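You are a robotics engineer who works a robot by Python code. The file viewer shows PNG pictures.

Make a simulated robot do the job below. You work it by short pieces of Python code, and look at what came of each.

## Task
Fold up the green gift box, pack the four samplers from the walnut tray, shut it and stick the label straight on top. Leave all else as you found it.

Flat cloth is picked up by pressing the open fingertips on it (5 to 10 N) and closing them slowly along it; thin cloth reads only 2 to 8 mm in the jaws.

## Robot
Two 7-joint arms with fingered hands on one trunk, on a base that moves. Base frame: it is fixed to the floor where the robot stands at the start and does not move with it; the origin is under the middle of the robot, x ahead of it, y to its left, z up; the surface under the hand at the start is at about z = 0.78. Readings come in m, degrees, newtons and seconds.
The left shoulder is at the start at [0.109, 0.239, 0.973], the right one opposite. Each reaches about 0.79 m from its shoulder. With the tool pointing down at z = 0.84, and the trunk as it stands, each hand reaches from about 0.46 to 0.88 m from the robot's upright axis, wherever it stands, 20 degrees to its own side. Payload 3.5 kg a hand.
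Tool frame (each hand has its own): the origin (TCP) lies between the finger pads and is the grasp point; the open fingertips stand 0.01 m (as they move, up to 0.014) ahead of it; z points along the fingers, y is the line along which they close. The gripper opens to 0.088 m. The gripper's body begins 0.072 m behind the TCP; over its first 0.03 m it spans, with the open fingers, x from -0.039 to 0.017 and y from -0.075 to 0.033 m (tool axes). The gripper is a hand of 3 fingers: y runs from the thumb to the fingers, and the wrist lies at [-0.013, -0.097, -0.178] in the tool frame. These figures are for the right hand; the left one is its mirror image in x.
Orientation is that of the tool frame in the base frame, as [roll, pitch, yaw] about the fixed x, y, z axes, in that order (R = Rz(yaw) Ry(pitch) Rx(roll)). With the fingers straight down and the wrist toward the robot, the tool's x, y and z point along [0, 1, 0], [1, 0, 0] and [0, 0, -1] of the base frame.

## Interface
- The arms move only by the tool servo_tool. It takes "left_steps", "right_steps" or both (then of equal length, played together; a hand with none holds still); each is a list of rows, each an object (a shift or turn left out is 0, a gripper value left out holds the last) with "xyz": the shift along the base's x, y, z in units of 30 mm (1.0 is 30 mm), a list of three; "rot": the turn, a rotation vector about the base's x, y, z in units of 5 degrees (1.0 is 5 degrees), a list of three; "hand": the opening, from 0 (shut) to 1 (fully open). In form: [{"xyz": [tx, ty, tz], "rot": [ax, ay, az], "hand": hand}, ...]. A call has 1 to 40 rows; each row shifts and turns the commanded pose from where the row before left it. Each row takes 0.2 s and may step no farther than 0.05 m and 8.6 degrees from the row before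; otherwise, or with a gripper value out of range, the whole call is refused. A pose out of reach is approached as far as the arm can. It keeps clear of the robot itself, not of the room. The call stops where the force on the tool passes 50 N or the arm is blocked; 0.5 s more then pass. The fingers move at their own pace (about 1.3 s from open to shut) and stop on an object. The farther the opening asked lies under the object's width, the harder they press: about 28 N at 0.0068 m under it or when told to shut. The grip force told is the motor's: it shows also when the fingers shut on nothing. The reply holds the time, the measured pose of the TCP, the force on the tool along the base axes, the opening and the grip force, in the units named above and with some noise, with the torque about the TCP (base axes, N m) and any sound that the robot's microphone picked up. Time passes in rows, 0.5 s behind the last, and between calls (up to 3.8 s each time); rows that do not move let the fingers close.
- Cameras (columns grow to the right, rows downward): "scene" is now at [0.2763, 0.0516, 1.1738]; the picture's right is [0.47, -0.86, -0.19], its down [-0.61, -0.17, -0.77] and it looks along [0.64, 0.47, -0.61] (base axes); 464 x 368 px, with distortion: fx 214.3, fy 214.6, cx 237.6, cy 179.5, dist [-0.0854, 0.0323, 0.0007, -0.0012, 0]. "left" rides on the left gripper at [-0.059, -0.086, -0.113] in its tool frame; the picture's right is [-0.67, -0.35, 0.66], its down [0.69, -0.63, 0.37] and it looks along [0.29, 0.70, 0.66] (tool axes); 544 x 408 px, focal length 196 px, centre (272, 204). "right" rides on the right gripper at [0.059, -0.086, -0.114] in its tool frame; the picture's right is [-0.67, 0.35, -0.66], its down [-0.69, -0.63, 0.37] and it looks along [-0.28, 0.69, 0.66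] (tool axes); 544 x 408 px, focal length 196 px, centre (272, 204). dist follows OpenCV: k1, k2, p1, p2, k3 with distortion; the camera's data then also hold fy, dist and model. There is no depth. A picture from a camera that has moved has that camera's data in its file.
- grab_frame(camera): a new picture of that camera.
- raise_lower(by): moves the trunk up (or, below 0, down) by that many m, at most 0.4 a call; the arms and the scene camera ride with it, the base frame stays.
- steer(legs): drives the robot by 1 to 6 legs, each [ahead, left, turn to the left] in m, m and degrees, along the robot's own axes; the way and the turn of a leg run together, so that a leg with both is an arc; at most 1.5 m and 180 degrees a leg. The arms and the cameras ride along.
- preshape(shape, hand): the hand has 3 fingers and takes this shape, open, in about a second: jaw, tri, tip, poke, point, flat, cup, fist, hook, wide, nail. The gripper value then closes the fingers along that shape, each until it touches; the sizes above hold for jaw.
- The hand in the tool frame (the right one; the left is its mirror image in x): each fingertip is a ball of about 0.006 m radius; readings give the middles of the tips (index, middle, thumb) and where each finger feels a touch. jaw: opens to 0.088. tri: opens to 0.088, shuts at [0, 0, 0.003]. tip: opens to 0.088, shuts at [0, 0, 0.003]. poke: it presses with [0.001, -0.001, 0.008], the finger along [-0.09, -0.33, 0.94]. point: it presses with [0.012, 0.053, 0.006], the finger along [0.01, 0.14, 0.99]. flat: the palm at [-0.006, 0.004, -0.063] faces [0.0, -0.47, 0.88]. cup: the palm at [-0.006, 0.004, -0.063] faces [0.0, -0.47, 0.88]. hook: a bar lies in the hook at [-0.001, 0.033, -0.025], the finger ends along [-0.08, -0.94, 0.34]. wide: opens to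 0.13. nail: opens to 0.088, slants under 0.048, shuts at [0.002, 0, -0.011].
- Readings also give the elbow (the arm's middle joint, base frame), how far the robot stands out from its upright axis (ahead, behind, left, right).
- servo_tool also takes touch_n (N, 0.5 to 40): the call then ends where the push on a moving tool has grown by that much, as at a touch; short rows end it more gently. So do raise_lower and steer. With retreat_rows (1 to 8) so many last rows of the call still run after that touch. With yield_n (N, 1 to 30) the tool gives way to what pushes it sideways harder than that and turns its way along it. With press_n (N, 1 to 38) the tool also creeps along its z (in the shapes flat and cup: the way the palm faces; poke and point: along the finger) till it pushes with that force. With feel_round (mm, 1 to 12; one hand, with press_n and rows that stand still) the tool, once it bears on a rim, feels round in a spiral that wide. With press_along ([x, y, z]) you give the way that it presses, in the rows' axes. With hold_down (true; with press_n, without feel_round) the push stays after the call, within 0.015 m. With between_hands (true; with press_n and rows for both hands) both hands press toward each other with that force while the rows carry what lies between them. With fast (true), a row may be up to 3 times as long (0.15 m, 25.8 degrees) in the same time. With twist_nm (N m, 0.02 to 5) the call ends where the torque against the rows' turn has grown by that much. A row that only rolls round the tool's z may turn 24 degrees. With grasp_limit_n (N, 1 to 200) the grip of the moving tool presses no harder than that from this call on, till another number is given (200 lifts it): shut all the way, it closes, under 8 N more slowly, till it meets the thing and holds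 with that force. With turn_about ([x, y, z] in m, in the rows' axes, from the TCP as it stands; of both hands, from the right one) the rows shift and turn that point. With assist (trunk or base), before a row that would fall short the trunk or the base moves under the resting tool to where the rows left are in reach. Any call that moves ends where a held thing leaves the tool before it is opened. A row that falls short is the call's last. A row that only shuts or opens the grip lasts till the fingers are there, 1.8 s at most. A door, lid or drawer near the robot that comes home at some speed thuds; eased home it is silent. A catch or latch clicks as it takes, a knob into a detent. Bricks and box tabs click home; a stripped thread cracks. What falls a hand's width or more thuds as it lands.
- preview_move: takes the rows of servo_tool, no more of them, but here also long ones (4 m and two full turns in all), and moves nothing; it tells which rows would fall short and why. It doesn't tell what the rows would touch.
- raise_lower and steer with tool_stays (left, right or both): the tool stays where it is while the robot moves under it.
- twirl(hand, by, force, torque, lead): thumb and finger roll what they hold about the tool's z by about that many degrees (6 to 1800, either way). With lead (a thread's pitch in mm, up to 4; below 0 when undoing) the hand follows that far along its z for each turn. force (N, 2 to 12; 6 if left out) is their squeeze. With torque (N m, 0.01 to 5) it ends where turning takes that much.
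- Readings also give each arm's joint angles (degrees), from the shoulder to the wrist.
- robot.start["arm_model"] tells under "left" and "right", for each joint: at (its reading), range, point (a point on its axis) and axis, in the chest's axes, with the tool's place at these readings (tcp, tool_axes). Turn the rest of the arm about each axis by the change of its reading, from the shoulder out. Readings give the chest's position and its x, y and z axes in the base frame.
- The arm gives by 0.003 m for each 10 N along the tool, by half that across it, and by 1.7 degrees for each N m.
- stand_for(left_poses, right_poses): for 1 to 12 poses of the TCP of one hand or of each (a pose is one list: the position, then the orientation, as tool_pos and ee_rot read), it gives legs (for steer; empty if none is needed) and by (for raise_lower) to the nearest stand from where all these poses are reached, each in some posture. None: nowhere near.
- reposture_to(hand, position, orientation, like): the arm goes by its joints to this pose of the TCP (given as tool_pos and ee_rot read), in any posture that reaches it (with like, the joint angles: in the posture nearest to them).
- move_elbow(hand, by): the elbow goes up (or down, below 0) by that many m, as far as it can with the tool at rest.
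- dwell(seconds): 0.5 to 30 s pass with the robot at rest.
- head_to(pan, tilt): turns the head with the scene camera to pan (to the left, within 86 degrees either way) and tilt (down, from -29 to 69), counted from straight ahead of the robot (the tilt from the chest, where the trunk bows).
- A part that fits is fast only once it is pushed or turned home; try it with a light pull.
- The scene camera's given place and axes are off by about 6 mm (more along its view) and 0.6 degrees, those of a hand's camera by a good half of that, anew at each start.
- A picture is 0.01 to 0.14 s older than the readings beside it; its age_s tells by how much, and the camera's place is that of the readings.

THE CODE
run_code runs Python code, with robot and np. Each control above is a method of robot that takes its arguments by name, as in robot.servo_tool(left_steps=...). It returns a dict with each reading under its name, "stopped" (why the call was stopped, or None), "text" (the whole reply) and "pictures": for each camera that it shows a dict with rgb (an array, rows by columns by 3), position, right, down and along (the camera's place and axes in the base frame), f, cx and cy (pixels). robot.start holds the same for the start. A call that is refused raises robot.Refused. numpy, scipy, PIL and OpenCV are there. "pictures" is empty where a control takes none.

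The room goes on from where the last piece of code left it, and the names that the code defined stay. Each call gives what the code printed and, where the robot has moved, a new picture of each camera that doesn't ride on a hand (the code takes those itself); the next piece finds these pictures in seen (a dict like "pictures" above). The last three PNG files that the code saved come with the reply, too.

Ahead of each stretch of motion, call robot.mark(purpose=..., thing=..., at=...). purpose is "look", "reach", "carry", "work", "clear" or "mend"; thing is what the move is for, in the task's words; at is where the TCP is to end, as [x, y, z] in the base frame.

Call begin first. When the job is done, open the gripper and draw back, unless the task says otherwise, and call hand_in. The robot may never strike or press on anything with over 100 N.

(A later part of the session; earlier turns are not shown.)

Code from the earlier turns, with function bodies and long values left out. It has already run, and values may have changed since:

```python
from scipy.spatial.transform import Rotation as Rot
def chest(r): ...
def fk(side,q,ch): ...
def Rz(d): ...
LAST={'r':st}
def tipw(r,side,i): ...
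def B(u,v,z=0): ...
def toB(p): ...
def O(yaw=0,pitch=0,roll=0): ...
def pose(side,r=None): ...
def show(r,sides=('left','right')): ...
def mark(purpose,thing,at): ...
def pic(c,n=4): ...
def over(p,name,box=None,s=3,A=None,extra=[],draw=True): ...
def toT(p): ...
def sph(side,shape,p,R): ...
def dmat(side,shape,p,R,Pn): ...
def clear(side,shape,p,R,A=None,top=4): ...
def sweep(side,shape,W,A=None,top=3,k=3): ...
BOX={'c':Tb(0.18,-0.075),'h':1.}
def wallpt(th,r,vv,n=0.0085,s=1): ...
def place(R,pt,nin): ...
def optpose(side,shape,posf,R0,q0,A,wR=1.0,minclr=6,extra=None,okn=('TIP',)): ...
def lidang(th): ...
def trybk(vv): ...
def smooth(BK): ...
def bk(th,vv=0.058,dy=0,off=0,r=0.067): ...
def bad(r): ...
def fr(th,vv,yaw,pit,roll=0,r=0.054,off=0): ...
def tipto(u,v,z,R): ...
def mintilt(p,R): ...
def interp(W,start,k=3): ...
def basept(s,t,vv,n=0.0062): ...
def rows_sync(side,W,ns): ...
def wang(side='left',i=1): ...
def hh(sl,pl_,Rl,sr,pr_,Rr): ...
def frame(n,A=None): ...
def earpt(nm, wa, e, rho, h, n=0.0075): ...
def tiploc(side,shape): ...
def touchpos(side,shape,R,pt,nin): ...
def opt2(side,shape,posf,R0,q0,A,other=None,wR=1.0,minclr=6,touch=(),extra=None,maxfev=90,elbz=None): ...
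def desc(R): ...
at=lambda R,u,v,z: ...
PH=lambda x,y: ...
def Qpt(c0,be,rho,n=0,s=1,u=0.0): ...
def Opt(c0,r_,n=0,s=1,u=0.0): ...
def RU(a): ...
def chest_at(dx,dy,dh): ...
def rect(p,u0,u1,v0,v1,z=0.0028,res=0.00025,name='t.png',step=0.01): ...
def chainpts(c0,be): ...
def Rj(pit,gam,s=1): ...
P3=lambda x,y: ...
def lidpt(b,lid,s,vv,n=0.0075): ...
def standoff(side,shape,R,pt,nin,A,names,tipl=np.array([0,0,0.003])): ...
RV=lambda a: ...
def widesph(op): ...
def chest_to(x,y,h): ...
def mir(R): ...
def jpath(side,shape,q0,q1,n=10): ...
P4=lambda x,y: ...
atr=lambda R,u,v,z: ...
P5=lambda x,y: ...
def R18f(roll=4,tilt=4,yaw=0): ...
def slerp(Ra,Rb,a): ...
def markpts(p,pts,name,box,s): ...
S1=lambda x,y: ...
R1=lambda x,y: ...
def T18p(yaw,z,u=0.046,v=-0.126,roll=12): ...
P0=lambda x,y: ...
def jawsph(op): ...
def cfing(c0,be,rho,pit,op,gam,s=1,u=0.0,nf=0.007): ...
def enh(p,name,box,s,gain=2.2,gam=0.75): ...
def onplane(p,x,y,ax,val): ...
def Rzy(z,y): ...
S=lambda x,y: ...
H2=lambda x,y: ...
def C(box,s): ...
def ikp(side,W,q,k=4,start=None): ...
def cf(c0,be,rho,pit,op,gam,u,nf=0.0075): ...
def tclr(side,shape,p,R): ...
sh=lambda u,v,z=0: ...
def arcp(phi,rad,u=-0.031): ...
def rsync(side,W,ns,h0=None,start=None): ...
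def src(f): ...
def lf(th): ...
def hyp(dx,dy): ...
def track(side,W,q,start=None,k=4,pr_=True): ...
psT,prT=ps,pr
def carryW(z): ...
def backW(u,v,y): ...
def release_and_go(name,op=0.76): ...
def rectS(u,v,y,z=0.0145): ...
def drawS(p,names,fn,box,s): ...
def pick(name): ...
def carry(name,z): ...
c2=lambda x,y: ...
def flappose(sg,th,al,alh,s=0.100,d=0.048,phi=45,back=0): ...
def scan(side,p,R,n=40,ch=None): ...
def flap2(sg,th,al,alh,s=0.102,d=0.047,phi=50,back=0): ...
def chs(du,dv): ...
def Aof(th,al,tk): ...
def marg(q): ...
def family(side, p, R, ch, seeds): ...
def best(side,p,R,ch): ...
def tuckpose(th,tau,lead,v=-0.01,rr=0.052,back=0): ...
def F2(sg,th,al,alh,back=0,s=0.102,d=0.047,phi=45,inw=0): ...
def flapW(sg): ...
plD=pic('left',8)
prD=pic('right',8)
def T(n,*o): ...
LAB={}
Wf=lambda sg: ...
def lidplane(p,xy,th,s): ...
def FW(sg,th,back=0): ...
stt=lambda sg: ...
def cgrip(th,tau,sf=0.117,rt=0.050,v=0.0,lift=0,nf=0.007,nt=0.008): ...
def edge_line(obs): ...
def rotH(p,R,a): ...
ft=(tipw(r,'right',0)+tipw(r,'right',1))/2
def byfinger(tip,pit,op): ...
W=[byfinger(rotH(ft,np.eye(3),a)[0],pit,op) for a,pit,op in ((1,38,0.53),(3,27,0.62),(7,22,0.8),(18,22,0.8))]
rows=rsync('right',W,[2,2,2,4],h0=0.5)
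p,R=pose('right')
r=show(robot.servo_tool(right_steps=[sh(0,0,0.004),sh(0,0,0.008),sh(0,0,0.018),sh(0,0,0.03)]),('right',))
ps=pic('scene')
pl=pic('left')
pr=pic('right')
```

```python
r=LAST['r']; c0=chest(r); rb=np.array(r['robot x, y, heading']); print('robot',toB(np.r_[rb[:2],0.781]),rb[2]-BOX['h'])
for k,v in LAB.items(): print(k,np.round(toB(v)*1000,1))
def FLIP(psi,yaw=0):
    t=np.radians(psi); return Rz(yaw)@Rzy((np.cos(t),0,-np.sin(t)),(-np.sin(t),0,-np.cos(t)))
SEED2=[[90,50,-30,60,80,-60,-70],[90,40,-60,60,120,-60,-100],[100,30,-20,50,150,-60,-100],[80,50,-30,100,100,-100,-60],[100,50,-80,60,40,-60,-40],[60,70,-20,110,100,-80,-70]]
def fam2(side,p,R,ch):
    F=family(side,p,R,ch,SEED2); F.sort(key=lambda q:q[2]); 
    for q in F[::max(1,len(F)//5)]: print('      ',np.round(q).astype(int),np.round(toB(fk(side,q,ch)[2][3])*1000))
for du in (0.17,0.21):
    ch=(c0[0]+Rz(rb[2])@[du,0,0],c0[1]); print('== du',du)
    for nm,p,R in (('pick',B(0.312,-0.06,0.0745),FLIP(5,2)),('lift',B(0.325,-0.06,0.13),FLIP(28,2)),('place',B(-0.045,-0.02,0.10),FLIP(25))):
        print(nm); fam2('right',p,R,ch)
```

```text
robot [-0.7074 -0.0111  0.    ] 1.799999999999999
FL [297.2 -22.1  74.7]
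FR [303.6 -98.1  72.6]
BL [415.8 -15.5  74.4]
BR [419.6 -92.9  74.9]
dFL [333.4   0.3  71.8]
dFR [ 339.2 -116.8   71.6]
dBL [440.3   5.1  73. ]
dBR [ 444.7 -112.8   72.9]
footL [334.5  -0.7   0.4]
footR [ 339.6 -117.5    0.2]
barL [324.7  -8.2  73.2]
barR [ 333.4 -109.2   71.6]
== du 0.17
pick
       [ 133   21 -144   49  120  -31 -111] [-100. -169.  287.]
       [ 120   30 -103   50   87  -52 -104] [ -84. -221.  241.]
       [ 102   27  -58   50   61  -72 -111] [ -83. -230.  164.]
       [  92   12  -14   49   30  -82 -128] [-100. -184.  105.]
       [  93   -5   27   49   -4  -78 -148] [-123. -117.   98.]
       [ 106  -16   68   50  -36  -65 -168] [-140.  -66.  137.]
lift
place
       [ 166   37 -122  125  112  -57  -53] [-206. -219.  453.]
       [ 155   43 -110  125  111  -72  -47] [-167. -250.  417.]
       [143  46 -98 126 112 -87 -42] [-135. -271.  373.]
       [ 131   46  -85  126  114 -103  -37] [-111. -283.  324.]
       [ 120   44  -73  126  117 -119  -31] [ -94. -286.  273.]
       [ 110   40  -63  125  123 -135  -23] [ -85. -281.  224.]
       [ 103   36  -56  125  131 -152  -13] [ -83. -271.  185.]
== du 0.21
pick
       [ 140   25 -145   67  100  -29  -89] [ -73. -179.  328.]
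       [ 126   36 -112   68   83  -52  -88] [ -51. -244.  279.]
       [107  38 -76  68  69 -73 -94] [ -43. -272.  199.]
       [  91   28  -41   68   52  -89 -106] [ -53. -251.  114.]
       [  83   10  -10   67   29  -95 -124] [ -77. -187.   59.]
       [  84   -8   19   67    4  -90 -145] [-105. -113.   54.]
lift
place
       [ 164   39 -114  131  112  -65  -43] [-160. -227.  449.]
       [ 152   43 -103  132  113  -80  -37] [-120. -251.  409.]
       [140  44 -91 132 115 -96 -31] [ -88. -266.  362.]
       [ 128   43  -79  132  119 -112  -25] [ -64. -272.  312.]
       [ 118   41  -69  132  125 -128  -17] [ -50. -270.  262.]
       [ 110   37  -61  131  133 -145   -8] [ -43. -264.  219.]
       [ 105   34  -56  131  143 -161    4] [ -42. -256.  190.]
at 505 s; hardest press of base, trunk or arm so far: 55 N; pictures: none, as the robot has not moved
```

```python
ch_=chest(r); DU=0.22; fw=Rz(rb[2])@[DU,0,0]
Rm=Rzy((0.75,0,-0.66),(0,1,0)); Rf=FLIP(5,3)
pre=B(0.255,-0.0615,0.14)-fw
WR=[(B(-0.03,-0.03,0.18),Rm,0.45),(pre,Rf,0.3)]
R0=pose('right')[1]; print(np.degrees(Rot.from_matrix(Rm@R0.T).magnitude()),np.degrees(Rot.from_matrix(Rf@Rm.T).magnitude()))
A=Aof(91,88,90)
sweep('right',0.5,WR,A=A,top=2,k=5)
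WL=[(B(0.03,0.17,0.165)-fw,O(-55,12),0.0)]
sweep('left',0.0,WL,A=A,top=2,k=4)
Rr=rsync('right',WR,[13,13]); L=rsync('left',WL,[12])+[{}]*14
print(max(np.linalg.norm(x['rot'])*5 for x in Rr+L[:12]))
print(robot.preview_move(left_steps=L,right_steps=Rr)['text'][:600])
```

```text
92.85321473290205 96.73995379452937
0 0.2 [  92   35  -43  110   62 -117   89] e0.000 elb [-0.12 -0.76  0.13] thbTIP-f:42 thb0-f:48
0 0.4 [  93   41  -44  110   60 -101   64] e0.000 elb [-0.13 -0.78  0.15] thbTIP-f:51 thbTIP-lid:54
0 0.6 [ 94  46 -44 108  64 -86  39] e0.000 elb [-0.13 -0.81  0.16] thbTIP-lid:65 thbTIP-tk:66
0 0.8 [ 95  50 -45 104  73 -75  11] e0.000 elb [-0.14 -0.82  0.18] thbTIP-lid:79 thbTIP-tk:83
0 1.0 [ 98  52 -45  98  87 -71 -17] e0.000 elb [-0.14 -0.82  0.19] idxTIP-lid:91 idx0-lid:94
1 0.2 [102  50 -49  94  90 -77 -33] e0.000 elb [-0.13 -0.81  0.21] idxTIP-lid:75 idx0-lid:77
1 0.4 [105  49 -54  91  91 -83 -46] e0.000 elb [-0.13 -0.8   0.22] idxTIP-lid:60 idx0-lid:60
1 0.6 [106  47 -58  90  88 -88 -59] e0.000 elb [-0.13 -0.79  0.22] idx1-lid:46 idx0-lid:46
1 0.8 [107  46 -62  89  83 -91 -71] e0.000 elb [-0.12 -0.79  0.22] idx1-lid:33 idx0-lid:34
1 1.0 [107  46 -66  90  76 -93 -84] e0.000 elb [-0.12 -0.78  0.22] mid2-lid:21 mid1-lid:22
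0 0.25 [ 53  92 -22 128  46 -32  92] e0.000 elb [-0.31  0.06  0.2 ] thbTIP-ol:120 idxTIP-ol:121
0 0.5 [ 75  99 -43 126  82 -26  52] e0.000 elb [-0.31  0.06  0.25] idxTIP-ol:120 midTIP-ol:120
0 0.75 [ 84  96 -45 123 111 -42  24] e0.000 elb [-0.29  0.05  0.25] midTIP-ol:123 midTIP-f:123
0 1.0 [ 93  89 -46 120 124 -62  17] e0.000 elb [-0.26  0.03  0.25] midTIP-f:130 midTIP-efl:131
7.441534907271505
every row is in reach
left fingertips at the last pose, as now bent (base frame): [[0.363, 0.321, 0.945], [0.373, 0.331, 0.946], [0.352, 0.34, 0.942]]
right fingertips at the last pose, as now bent (base frame): [[0.618, 0.133, 0.88], [0.616, 0.147, 0.88], [0.624, 0.139, 0.963]]
at 505 s; hardest press of base, trunk or arm so far: 55 N; pictures: scene
```

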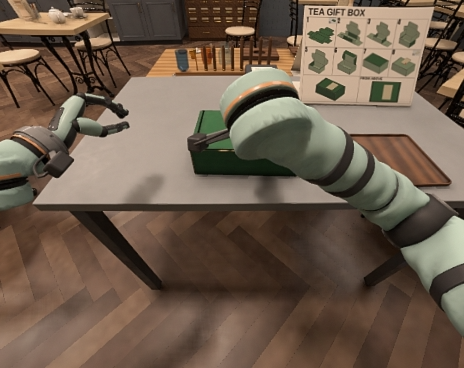

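```python
T('cardTL',(prD,*c2(546,164)),(plD,*c2(943,163)))
print('cardBL',onplane(prD,*c2(549,455),2,0),onplane(ps,303,104,2,0),'flap',onplane(ps,290,82,2,0))
print('cardBR',onplane(ps,413,105,2,0))
```

```text
cardTL [ 429.6 -179.4  263.8] [[0.0, 0.7], [0.3, -0.7]]
cardBL [ 276.2 -186.3   -0. ] [ 272.  -199.7    0. ] flap [ 452.2 -178.6    0. ]
cardBR [ 301. -616.   -0.]
at 505 s; hardest press of base, trunk or arm so far: 55 N; pictures: none, as the robot has not moved
```

```python
mark('reach','label',B(0.312,-0.0615,0.0745))
r=show(robot.servo_tool(left_steps=L,right_steps=Rr))
print(clear('right',0.3,*pose('right'),A,top=3))
if r['stopped'] is None:
    r=show(robot.steer(legs=[[DU,0,0]])); rb=np.array(r['robot x, y, heading']); print(toB(np.r_[rb[:2],0.781]),rb[2]-BOX['h']); ch_=chest(r)
ps=pic('scene'); pl=pic('left'); pr=pic('right',8)
over(pr,'r.png',s=2,A=A,extra=[np.array([LAB[k] for k in ('FL','FR','BR','BL')])]); over(pl,'l.png',s=2,A=A)
```

```text
t 510.2 stopped: None
  left box [-189.3  162.1  165.3] F [-0.6  0.6  1. ] open 0.0 grip 20.1 q [89.8, 88.0, -41.8, 120.6, 123.9, -64.5, 19.6] elb [0.0666, 0.6155, 1.022]
  right box [ 35. -68. 141.] F [ 0.2 -0.1  0. ] open 0.0248 grip 0.0 q [105.5, 45.7, -63.1, 90.5, 76.2, -96.0, -83.3] elb [0.3668, -0.1585, 0.9942]
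  | left joints allow a turn about the tool's z of: [60.0, -130.0]
  | right joints allow a turn about the tool's z of: [170.0, -190.0]
  | hardest press of base, trunk or arm so far: 55 N
  | stops so far: 2, the hardest at 51 N
mid2-lid:26 mid1-lid:28 idx2-lid:29
t 512.6 stopped: None
  left box [ 31.5 172.7 165.3] F [ 0.6 -0.3  0.1] open 0.0 grip 20.6 q [89.8, 88.0, -41.8, 120.6, 123.9, -64.5, 19.6] elb [0.2791, 0.6645, 1.0224]
  right box [256.8 -57.1 141.1] F [ 0.2  1.1 -0.1] open 0.0248 grip 0.0 q [105.5, 45.6, -63.1, 90.5, 76.3, -96.0, -83.1] elb [0.5835, -0.1095, 0.991]
  | hardest press of base, trunk or arm so far: 55 N
  | stops so far: 2, the hardest at 51 N
[-0.4853 -0.0103  0.    ] 2.0999999999999996
at 513 s; hardest press of base, trunk or arm so far: 55 N; pictures: scene, r.png, l.png
```

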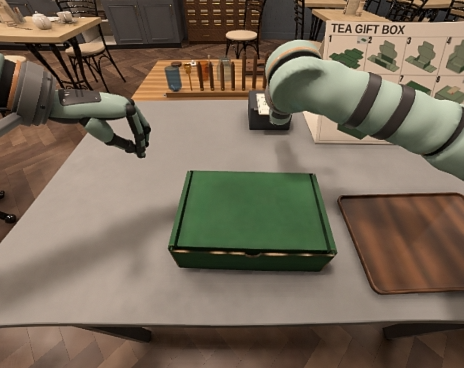

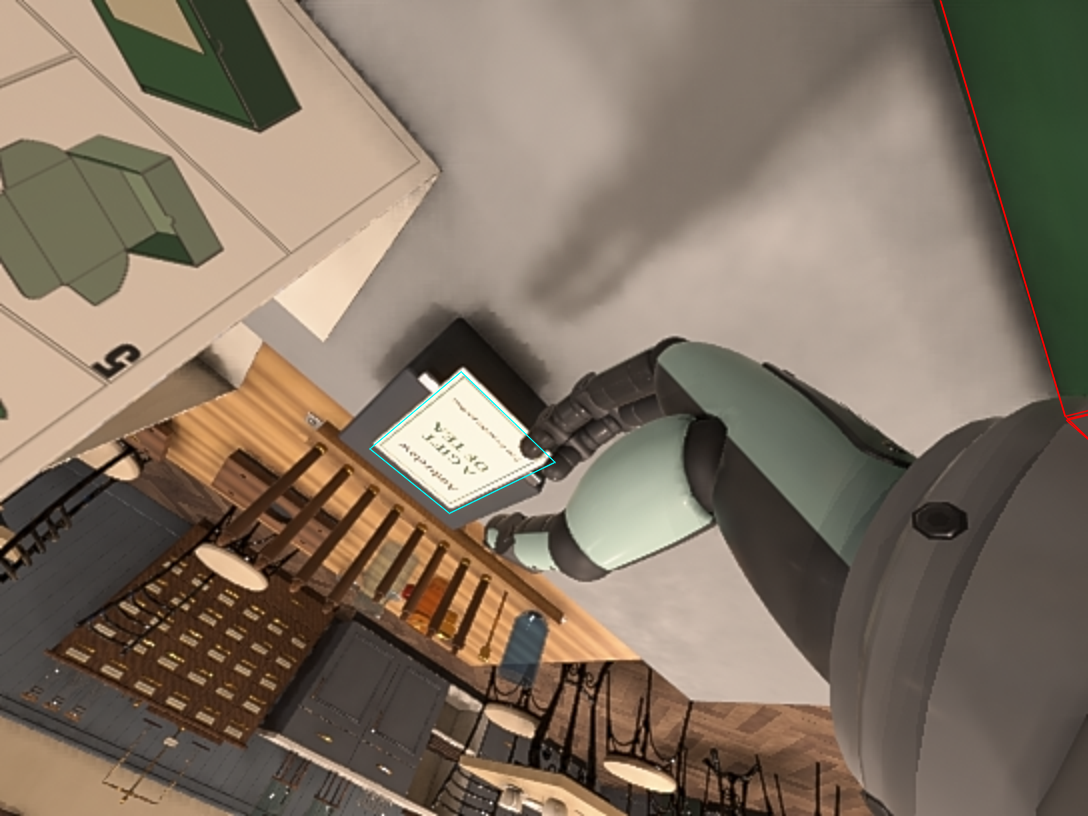

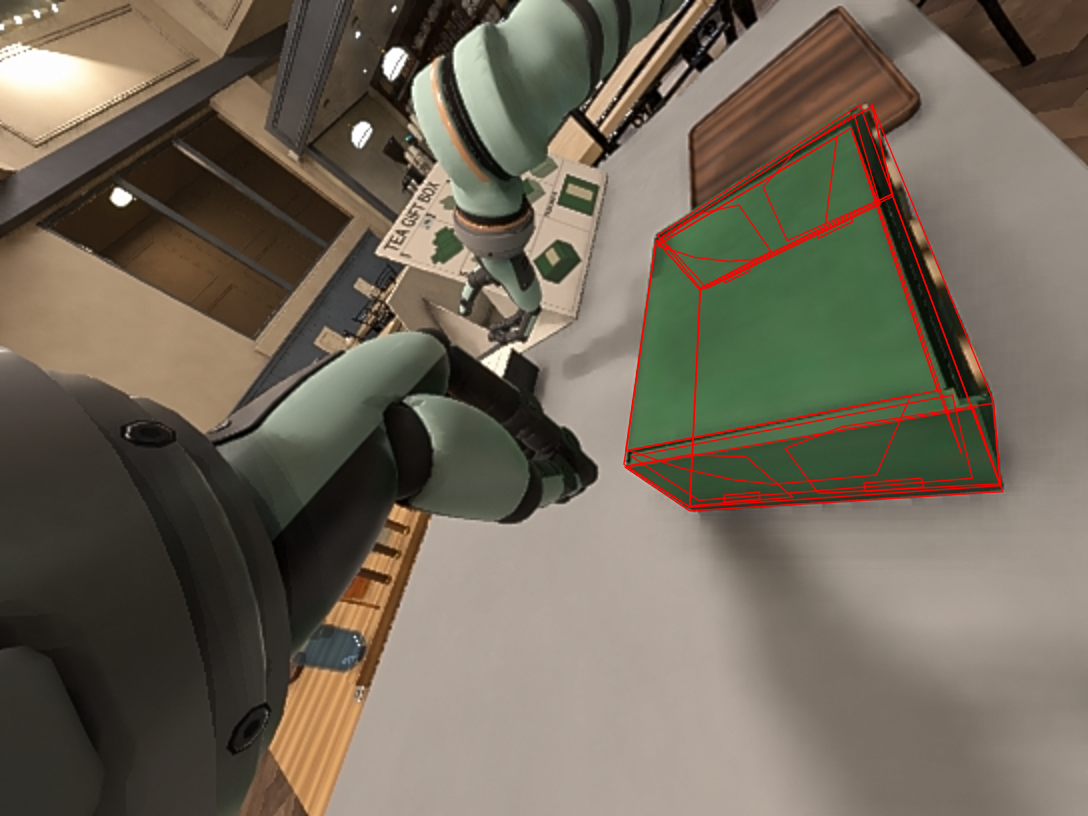

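```python
psB=pic('scene',10); plB=pic('left',8); prL=pr
enh(prL,'r.png',(160,150,300,280),7,gain=1.0,gam=1.0); enh(psB,'s.png',(160,160,345,280),6,gain=1.8,gam=0.8); enh(plB,'l.png',(300,35,515,270),4,gain=1.8,gam=0.8)
```

```text
at 513 s; hardest press of base, trunk or arm so far: 55 N; pictures: r.png, s.png, l.png
```

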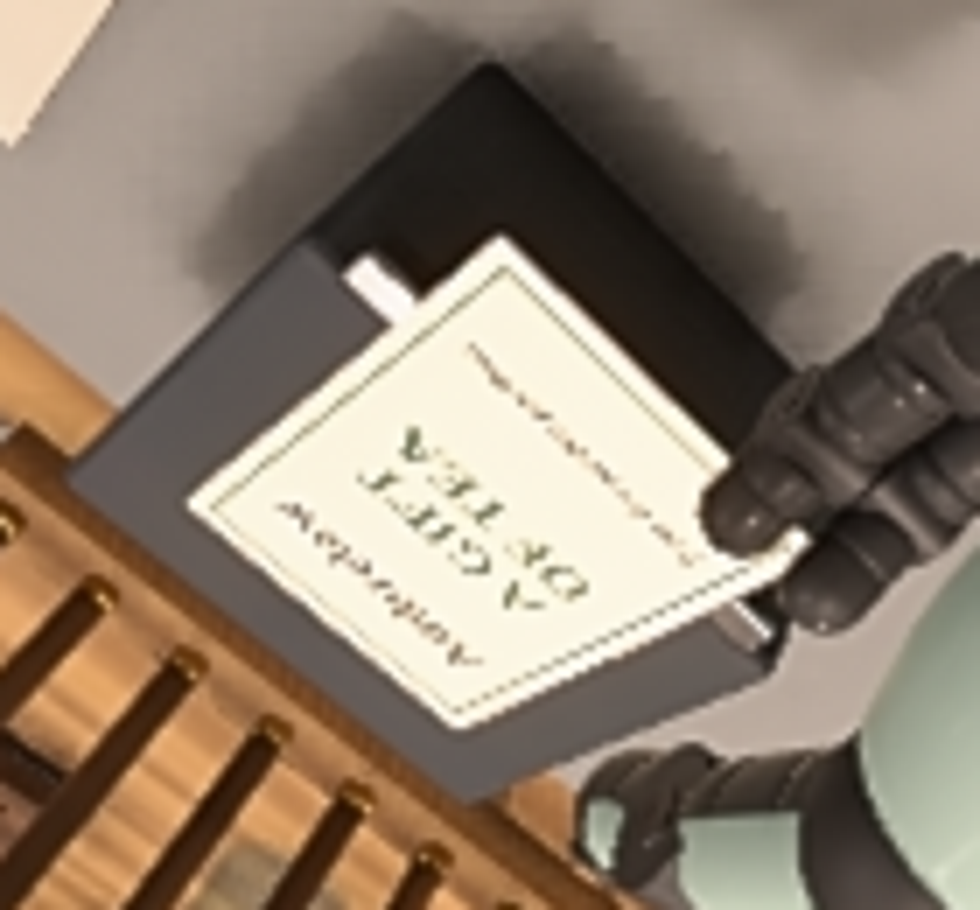

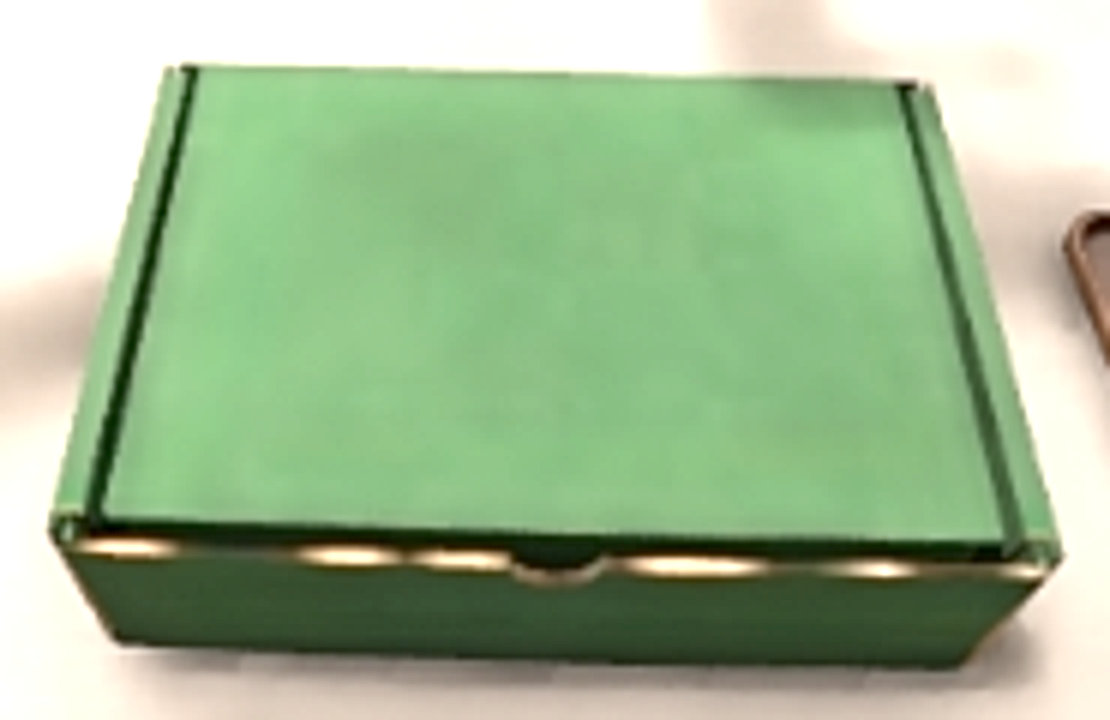

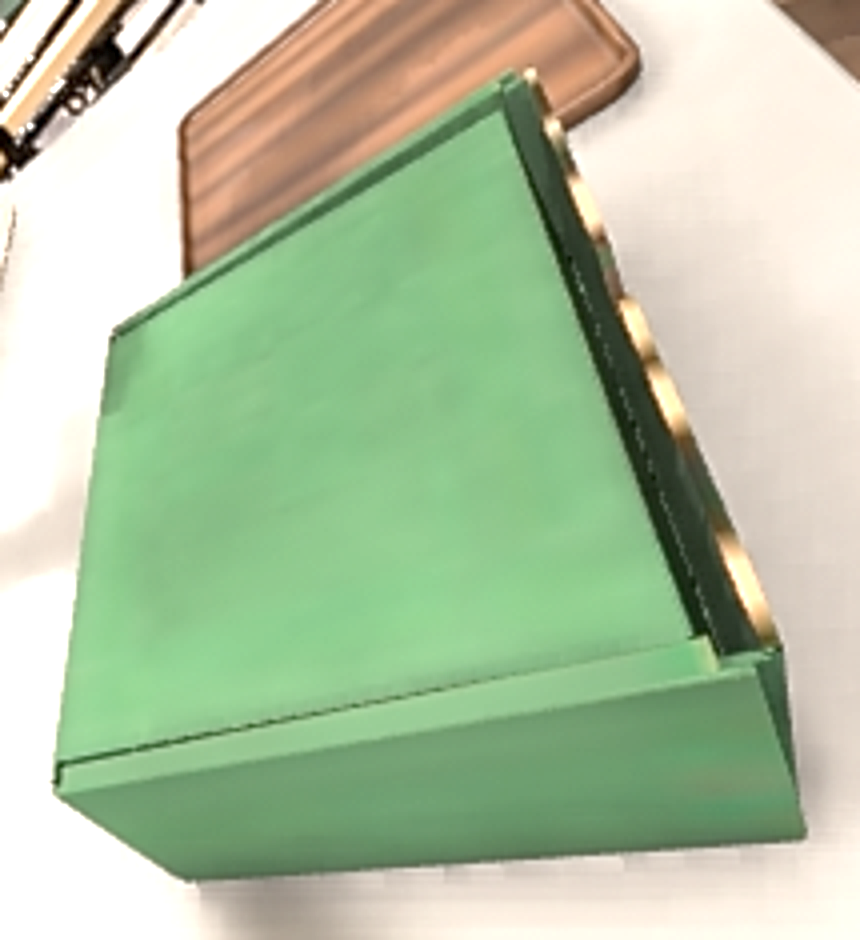

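```python
cs=C((160,160,345,280),6); cl=C((300,35,515,270),4); cr=C((160,150,300,280),7)
T('lidFR',(psB,*cs(1003,542)),(plB,*cl(503,108)))
T('lidBR',(psB,*cs(895,87)),(plB,*cl(111,338)))
T('lidBL',(psB,*cs(196,68)),(plB,*cl(58,763)))
for k,a,z in (('FL',(103,518),0.077),('FR',(1003,542),0.077),('BL',(196,68),0.080),('BR',(895,87),0.080),('footL',(116,643),0),('footR',(962,668),0)): print('s',k,onplane(psB,*cs(*a),2,z))
for k,a,z in (('Fedge',(695,635),0.077),('FR',(503,108),0.077),('BL',(58,763),0.080),('BR',(111,338),0.080),('footFL',(806,838),0),('footBL',(185,881),0)): print('l',k,onplane(plB,*cl(*a),2,z))
cR=C((185,150,265,220),12); cL=C((340,150,420,220),12)
for n,a,b,c_ in [('FR',(600,545),(912,520),(499,233)),('BR',(668,198),(622,180),(183,503)),('BL',(315,203),(272,186),(460,733)),('barR',(685,448),(888,432),(358,252)),('dFR',(728,430),(912,415),(305,240))]:
    T(n,(prD,*cR(*a)),(plD,*cL(*b)),(prL,*cr(*c_))); print('     plane',onplane(prL,*cr(*c_),2,0.0745))
print(onplane(prL,*cr(728,462),2,0.0745),onplane(prL,*cr(790,570),2,0.0745),onplane(prL,*cr(412,297),2,0.074),onplane(prL,*cr(490,60),2,0.0))
```

```text
lidFR [ -71.3 -110.4   77.1] [[-0.0, 0.1], [-0.2, 0.0]]
lidBR [  75.2 -108.1   83.8] [[0.0, -0.5], [0.5, 0.1]]
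lidBL [ 75.  111.3  81.7] [[0.0, -0.1], [0.1, 0.0]]
s FL [-73.  108.2  77. ]
s FR [ -71.  -110.5   77. ]
s BL [ 76.4 111.8  80. ]
s BR [  77.6 -109.4   80. ]
s footL [-76.8 120.6   0. ]
s footR [ -74.9 -122.7    0. ]
l Fedge [-73.5 108.2  77. ]
l FR [ -71.4 -110.3   77. ]
l BL [ 76.5 110.1  80. ]
l BR [  79.7 -116.6   80. ]
l footFL [-78.5 119.    0. ]
l footBL [ 76.7 120.3   0. ]
FR [302.9 -98.5  72.1] [[0.2, 0.6], [0.2, 0.1], [-0.7, 1.5]]
     plane [298.3 -99.8  74.5]
BR [419.3 -93.2  73.6] [[0.2, 0.8], [0.0, 0.2], [-1.0, 1.5]]
     plane [413.1 -94.3  74.5]
BL [415.3 -15.6  73.4] [[0.1, 0.9], [0.0, -0.1], [-0.9, 1.1]]
     plane [409.7 -17.6  74.5]
barR [ 332.2 -109.6   70.7] [[0.1, 1.2], [0.3, 0.1], [-1.4, 2.2]]
     plane [ 323.7 -110.8   74.5]
dFR [ 338.2 -117.    70.9] [[0.1, 1.1], [0.2, -0.0], [-1.2, 1.7]]
     plane [ 330.6 -117.6   74.5]
[296.5 -47.4  74.5] [303.3 -23.5  74.5] [322.7 -99.8  74. ] [ 335.6 -118.1    0. ]
at 513 s; hardest press of base, trunk or arm so far: 55 N; pictures: none, as the robot has not moved
```

```python
labE=B(0.3005,-0.0605,0.073); labyaw=3.0-0.5
BOX['c']=B(0,-0.0003,0); BOX['h']+=0.5
Rg=FLIP(4,labyaw); ax=Rz(BOX['h']+labyaw)@[1,0,0]
W=[(labE-ax*0.04+[0,0,0.015],Rg,0.3),(labE-ax*0.022+[0,0,0.001],Rg,0.3)]
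sweep('right',0.3,W+[(labE+ax*0.009,Rg)],A=A,top=2,k=2)
r=show(robot.servo_tool(right_steps=rsync('right',W,[3,2])),('right',))
pr=pic('right',8); enh(pr,'r.png',(170,130,330,300),6,gain=1.0,gam=1.0)
enh(prT,'s.png',(300,90,360,160),12,gain=1.5,gam=0.9)
```

```text
0 0.5 [102  45 -64  90  72 -93 -84] e0.000 elb [ 0.1  -0.79  0.19] flange-lid:74 flange-b:74
0 1.0 [100  45 -65  90  67 -90 -83] e0.000 elb [ 0.1  -0.79  0.18] mid2-table:51 flange-lid:52
1 0.5 [ 99  44 -66  88  66 -88 -85] e0.000 elb [ 0.1  -0.79  0.17] mid2-table:44 mid1-table:46
1 1.0 [ 99  43 -66  85  65 -85 -87] e0.000 elb [ 0.1  -0.78  0.17] mid2-table:37 mid1-table:39
2 0.5 [ 99  41 -66  80  64 -83 -90] e0.000 elb [ 0.1  -0.77  0.17] mid2-table:36 mid1-table:38
2 1.0 [100  39 -66  75  64 -80 -94] e0.000 elb [ 0.11 -0.76  0.17] mid2-table:36 mid1-table:38
t 514.0 stopped: None
  right box [278.4 -63.3  74.6] F [ 0.3 -0.1  0.6] open 0.0253 grip 0.1 q [98.9, 43.1, -65.6, 86.3, 64.8, -86.4, -85.7] elb [0.5846, -0.1075, 0.9534]
  | right joints allow a turn about the tool's z of: [220.0, -190.0]
  | hardest press of base, trunk or arm so far: 55 N
  | stops so far: 2, the hardest at 51 N
at 514 s; hardest press of base, trunk or arm so far: 55 N; pictures: scene, r.png, s.png
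```

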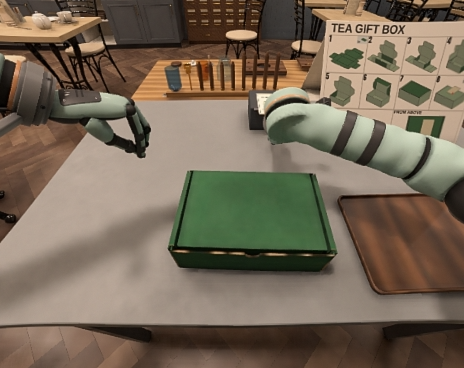

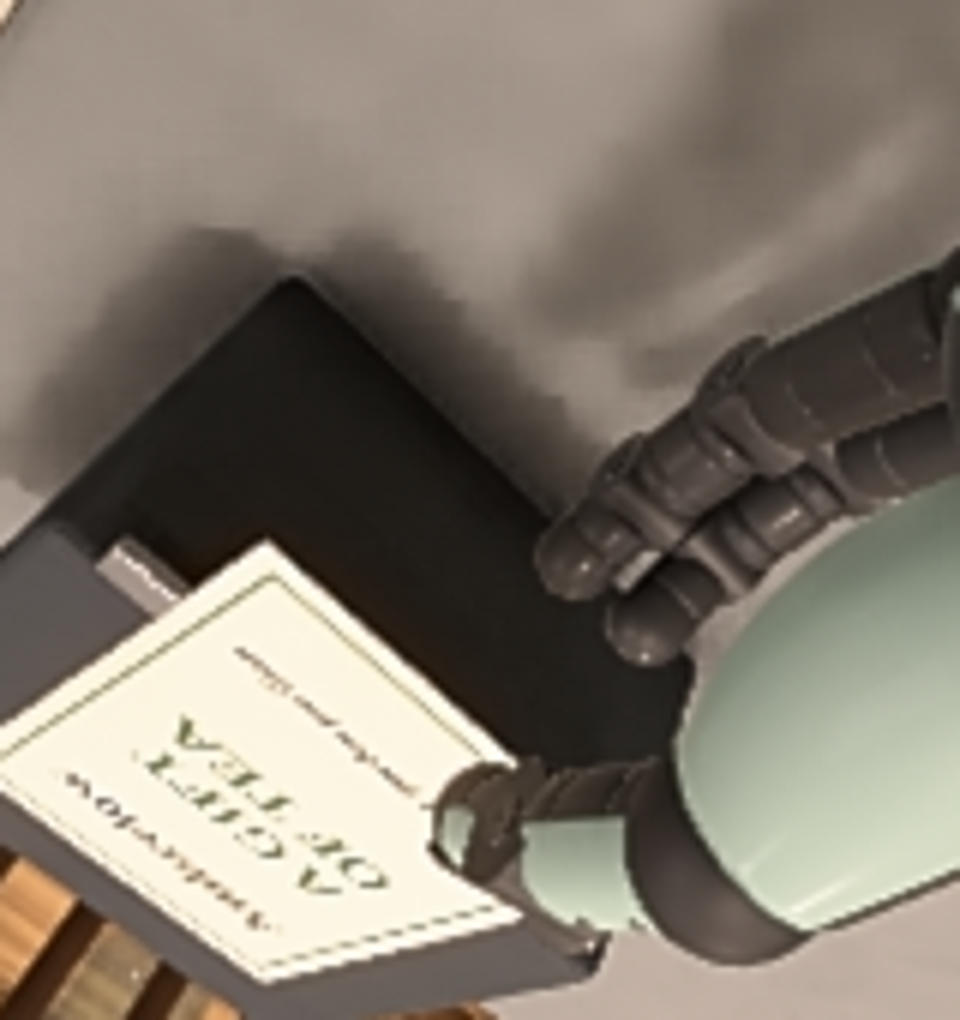

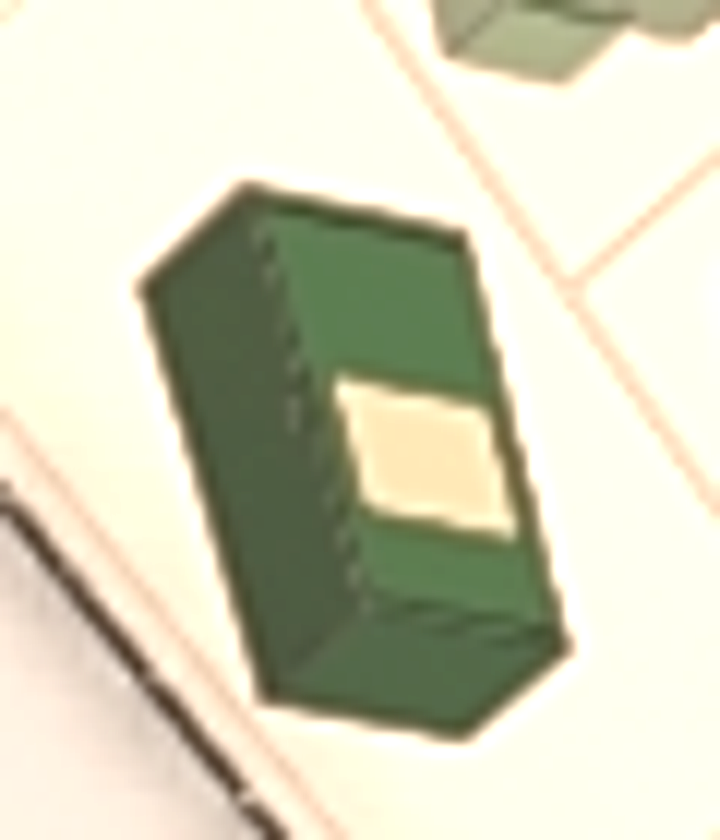

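```python
cr2=C((170,130,330,300),6)
a=T('FR',(prL,*cr(499,233)),(pr,*cr2(268,537)))
T('BL',(prL,*cr(460,733)),(pr,*cr2(265,985)))
T('bar',(prL,*cr(362,254)),(pr,*cr2(127,537)))
z=toB(a)[2]; print(onplane(pr,*cr2(268,537),2,z),onplane(pr,*cr2(515,765),2,z),onplane(pr,*cr2(522,917),2,z),onplane(pr,*cr2(0,722),2,z),onplane(pr,*cr2(190,592),2,z))
print(np.round(toB(labE)*1000,1))
```

```text
FR [ 299.9 -101.3   71.7] [[0.3, 0.2], [-0.5, -0.2]]
BL [409.3 -20.9  74.6] [[0.1, 0.0], [-0.1, -0.0]]
bar [ 331.2 -111.5   66.2] [[0.5, 0.3], [-0.7, -0.4]]
[ 299.7 -101.    71.7] [299.6 -52.6  71.7] [329.3 -21.7  71.7] [394.9 -98.2  71.7] [ 321.8 -100.2   71.7]
[300.  -62.8  73. ]
at 514 s; hardest press of base, trunk or arm so far: 55 N; pictures: none, as the robot has not moved
```

```python
pg=B(0.3085,-0.063,0.0725)
rows=rsync('right',[(pg,Rg,0.22)],[3])
r=show(robot.servo_tool(right_steps=rows),('right',))
if r['stopped'] is None and np.linalg.norm(r['right_force'])<3:
    r=show(robot.servo_tool(right_steps=[{'hand':0.0}]*2,grasp_limit_n=15),('right',))
print(r['right_fingertips'])
pr=pic('right',8); enh(pr,'r.png',(170,130,330,300),6,gain=1.0,gam=1.0)
```

```text
t 515.1 stopped: None
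  right box [307.4 -64.4  71.9] F [-0.8  1.3  0.6] open 0.0184 grip 0.0 q [99.9, 40.3, -65.3, 77.1, 64.0, -80.4, -93.3] elb [0.5825, -0.0939, 0.9533]
  | right joints allow a turn about the tool's z of: [300.0, -190.0]
  | hardest press of base, trunk or arm so far: 55 N
  | stops so far: 2, the hardest at 51 N
t 516.6 stopped: None
  right box [308.8 -62.8  72.5] F [1.1 1.3 0. ] open 0.0 grip 15.1 q [99.9, 40.2, -65.3, 76.9, 64.0, -80.3, -93.3] elb [0.5802, -0.0915, 0.9545]
  | left_mean force: [0.03, 0.13, -0.01]
  | right_mean force: [0.36, 0.64, 0.22]
  | right_touch: [[0.0097, -0.0014, 0.0024], [-0.0092, -0.0004, 0.0022], [0.0014, -0.0025, 0.0032]]
  | right joints allow a turn about the tool's z of: [300.0, -190.0]
  | hardest press of base, trunk or arm so far: 55 N
  | stops so far: 2, the hardest at 51 N
[[0.0098, 0.0009, 0.0025], [-0.0091, 0.0026, 0.0026], [0.0009, -0.006, 0.0016]]
at 517 s; hardest press of base, trunk or arm so far: 55 N; pictures: scene, r.png
```

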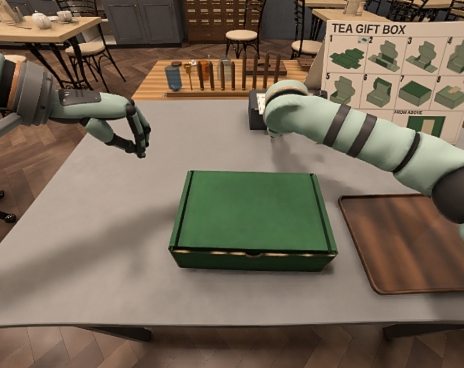

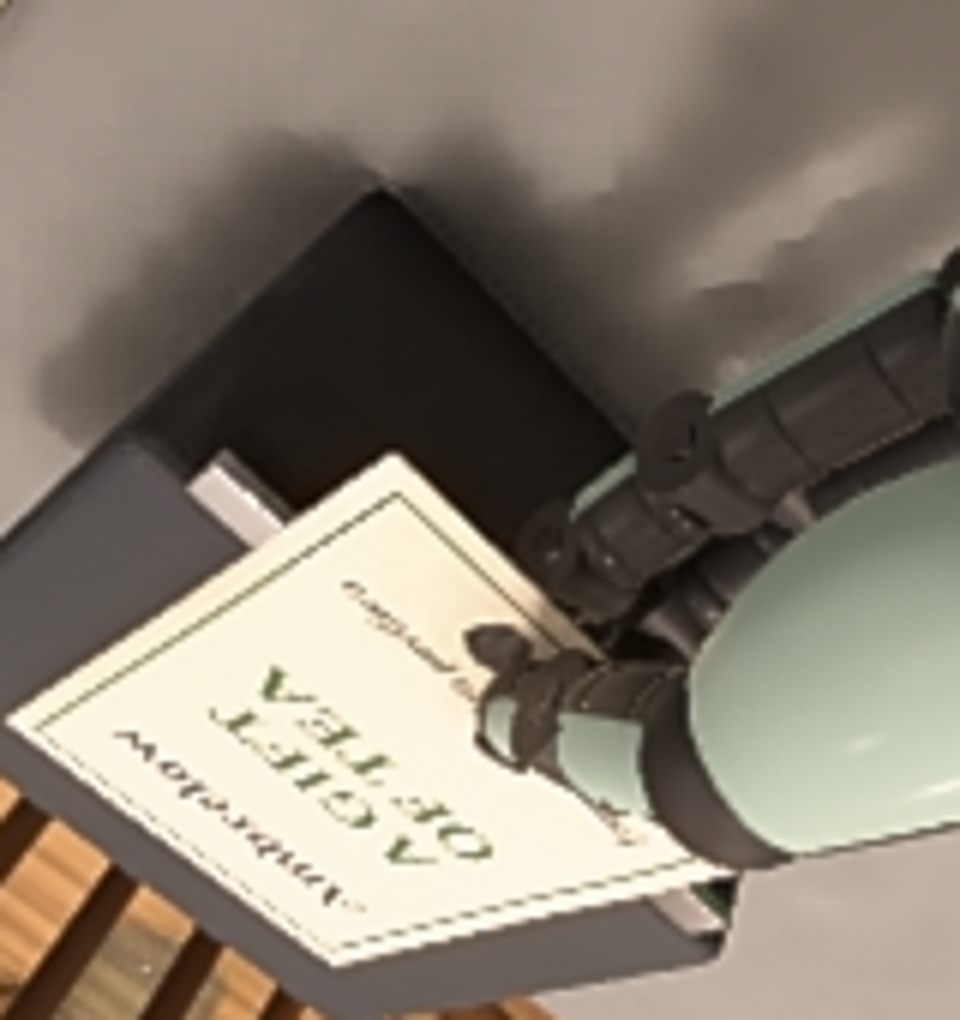

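```python
mark('work','label',B(0.312,-0.063,0.125))
r=show(robot.servo_tool(right_steps=[dict(sh(0,0,0.002),hand=0.0),dict(sh(0,0,0.004),hand=0.0),dict(sh(0.0005,0,0.005),hand=0.0),dict(sh(0.0005,0,0.005),hand=0.0)],grasp_limit_n=8,touch_n=5),('right',))
print(r['right_fingertips'])
pr=pic('right',8); enh(pr,'r.png',(170,130,330,300),6,gain=1.0,gam=1.0); pl=pic('left',8); enh(pl,'l.png',(220,130,310,220),9,gain=1.2,gam=0.9)
```

```text
t 517.8 stopped: None
  right box [308.9 -63.4  86.9] F [ 1.2 -1.6 -0.3] open 0.0 grip 8.4 q [101.2, 40.5, -64.7, 76.7, 65.8, -81.6, -94.0] elb [0.585, -0.0917, 0.9565]
  | right_touch: [[0.0059, -0.0014, 0.0038], [-0.0098, -0.0013, 0.0028], [0.0001, -0.0009, 0.0014]]
  | right joints allow a turn about the tool's z of: [280.0, -190.0]
  | hardest press of base, trunk or arm so far: 55 N
  | stops so far: 2, the hardest at 51 N
[[0.0051, 0.0033, 0.0035], [-0.0095, 0.0041, 0.0029], [0.0001, -0.0056, 0.0015]]
at 518 s; hardest press of base, trunk or arm so far: 55 N; pictures: scene, r.png, l.png
```

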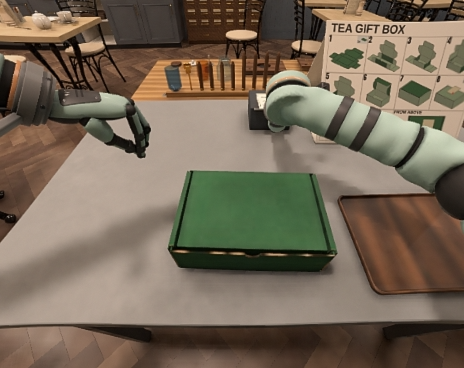

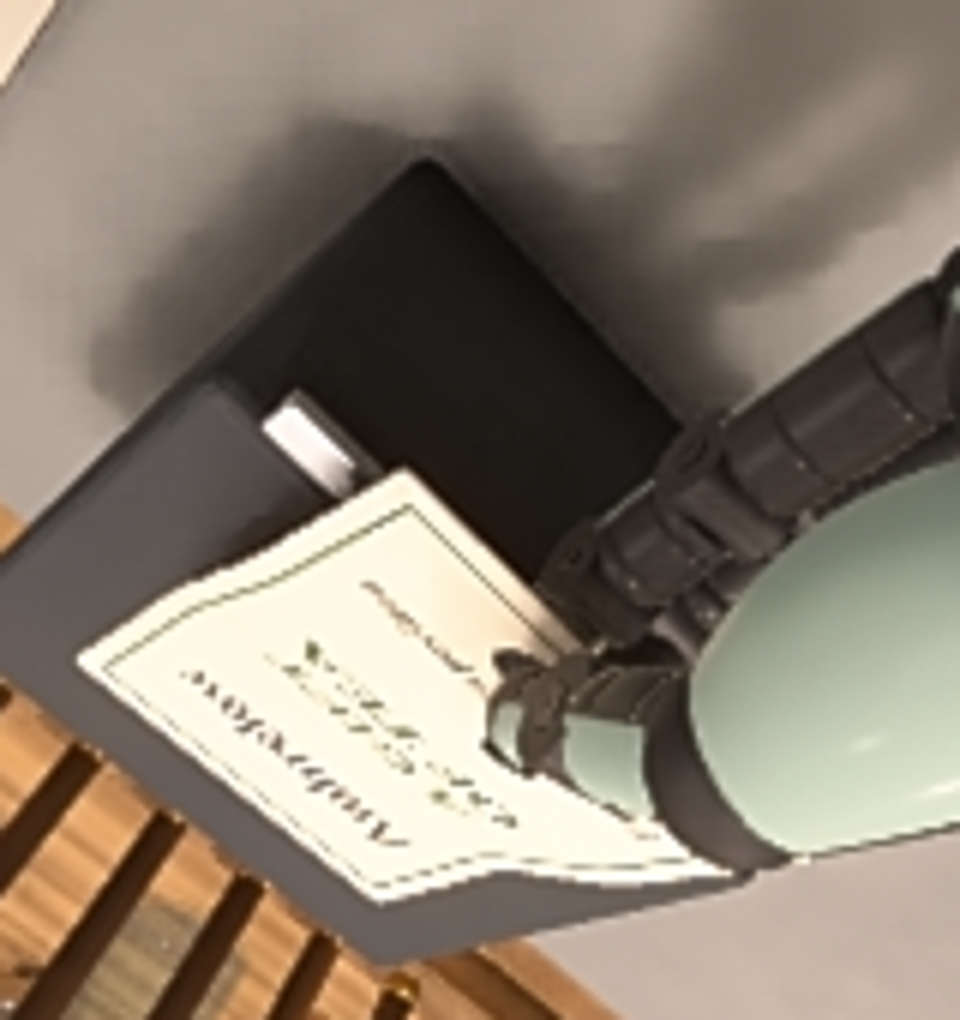

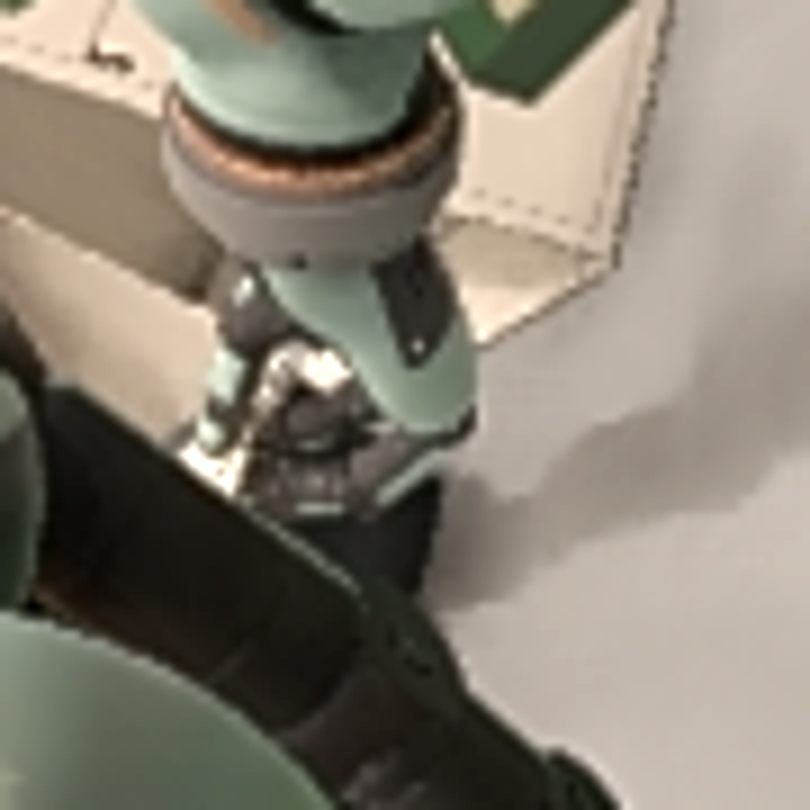

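```python
r=show(robot.servo_tool(right_steps=[sh(0.001,0,0.005)]*2+[sh(0.001,0,0.006)]*3,touch_n=5),('right',))
print(r['right_fingertips'])
pr=pic('right',8); enh(pr,'r.png',(170,130,330,300),6,gain=1.0,gam=1.0); ps=pic('scene',8); enh(ps,'s.png',(230,60,330,150),9,gain=1.2,gam=0.9)
```

```text
t 519.3 stopped: None
  right box [314.4 -62.3 115. ] F [-0.7 -0.3  0.5] open 0.0 grip 8.1 q [103.9, 40.2, -63.4, 74.5, 68.9, -83.3, -96.1] elb [0.5831, -0.0856, 0.9738]
  | right_touch: [[0.0056, -0.0002, 0.0027], [-0.0094, -0.0008, 0.0029], [-0.0004, -0.0009, 0.0022]]
  | right joints allow a turn about the tool's z of: [260.0, -190.0]
  | hardest press of base, trunk or arm so far: 55 N
  | stops so far: 2, the hardest at 51 N
[[0.0052, 0.0022, 0.0029], [-0.0095, 0.0041, 0.0029], [0.0001, -0.0056, 0.0015]]
at 519 s; hardest press of base, trunk or arm so far: 55 N; pictures: scene, r.png, s.png
```

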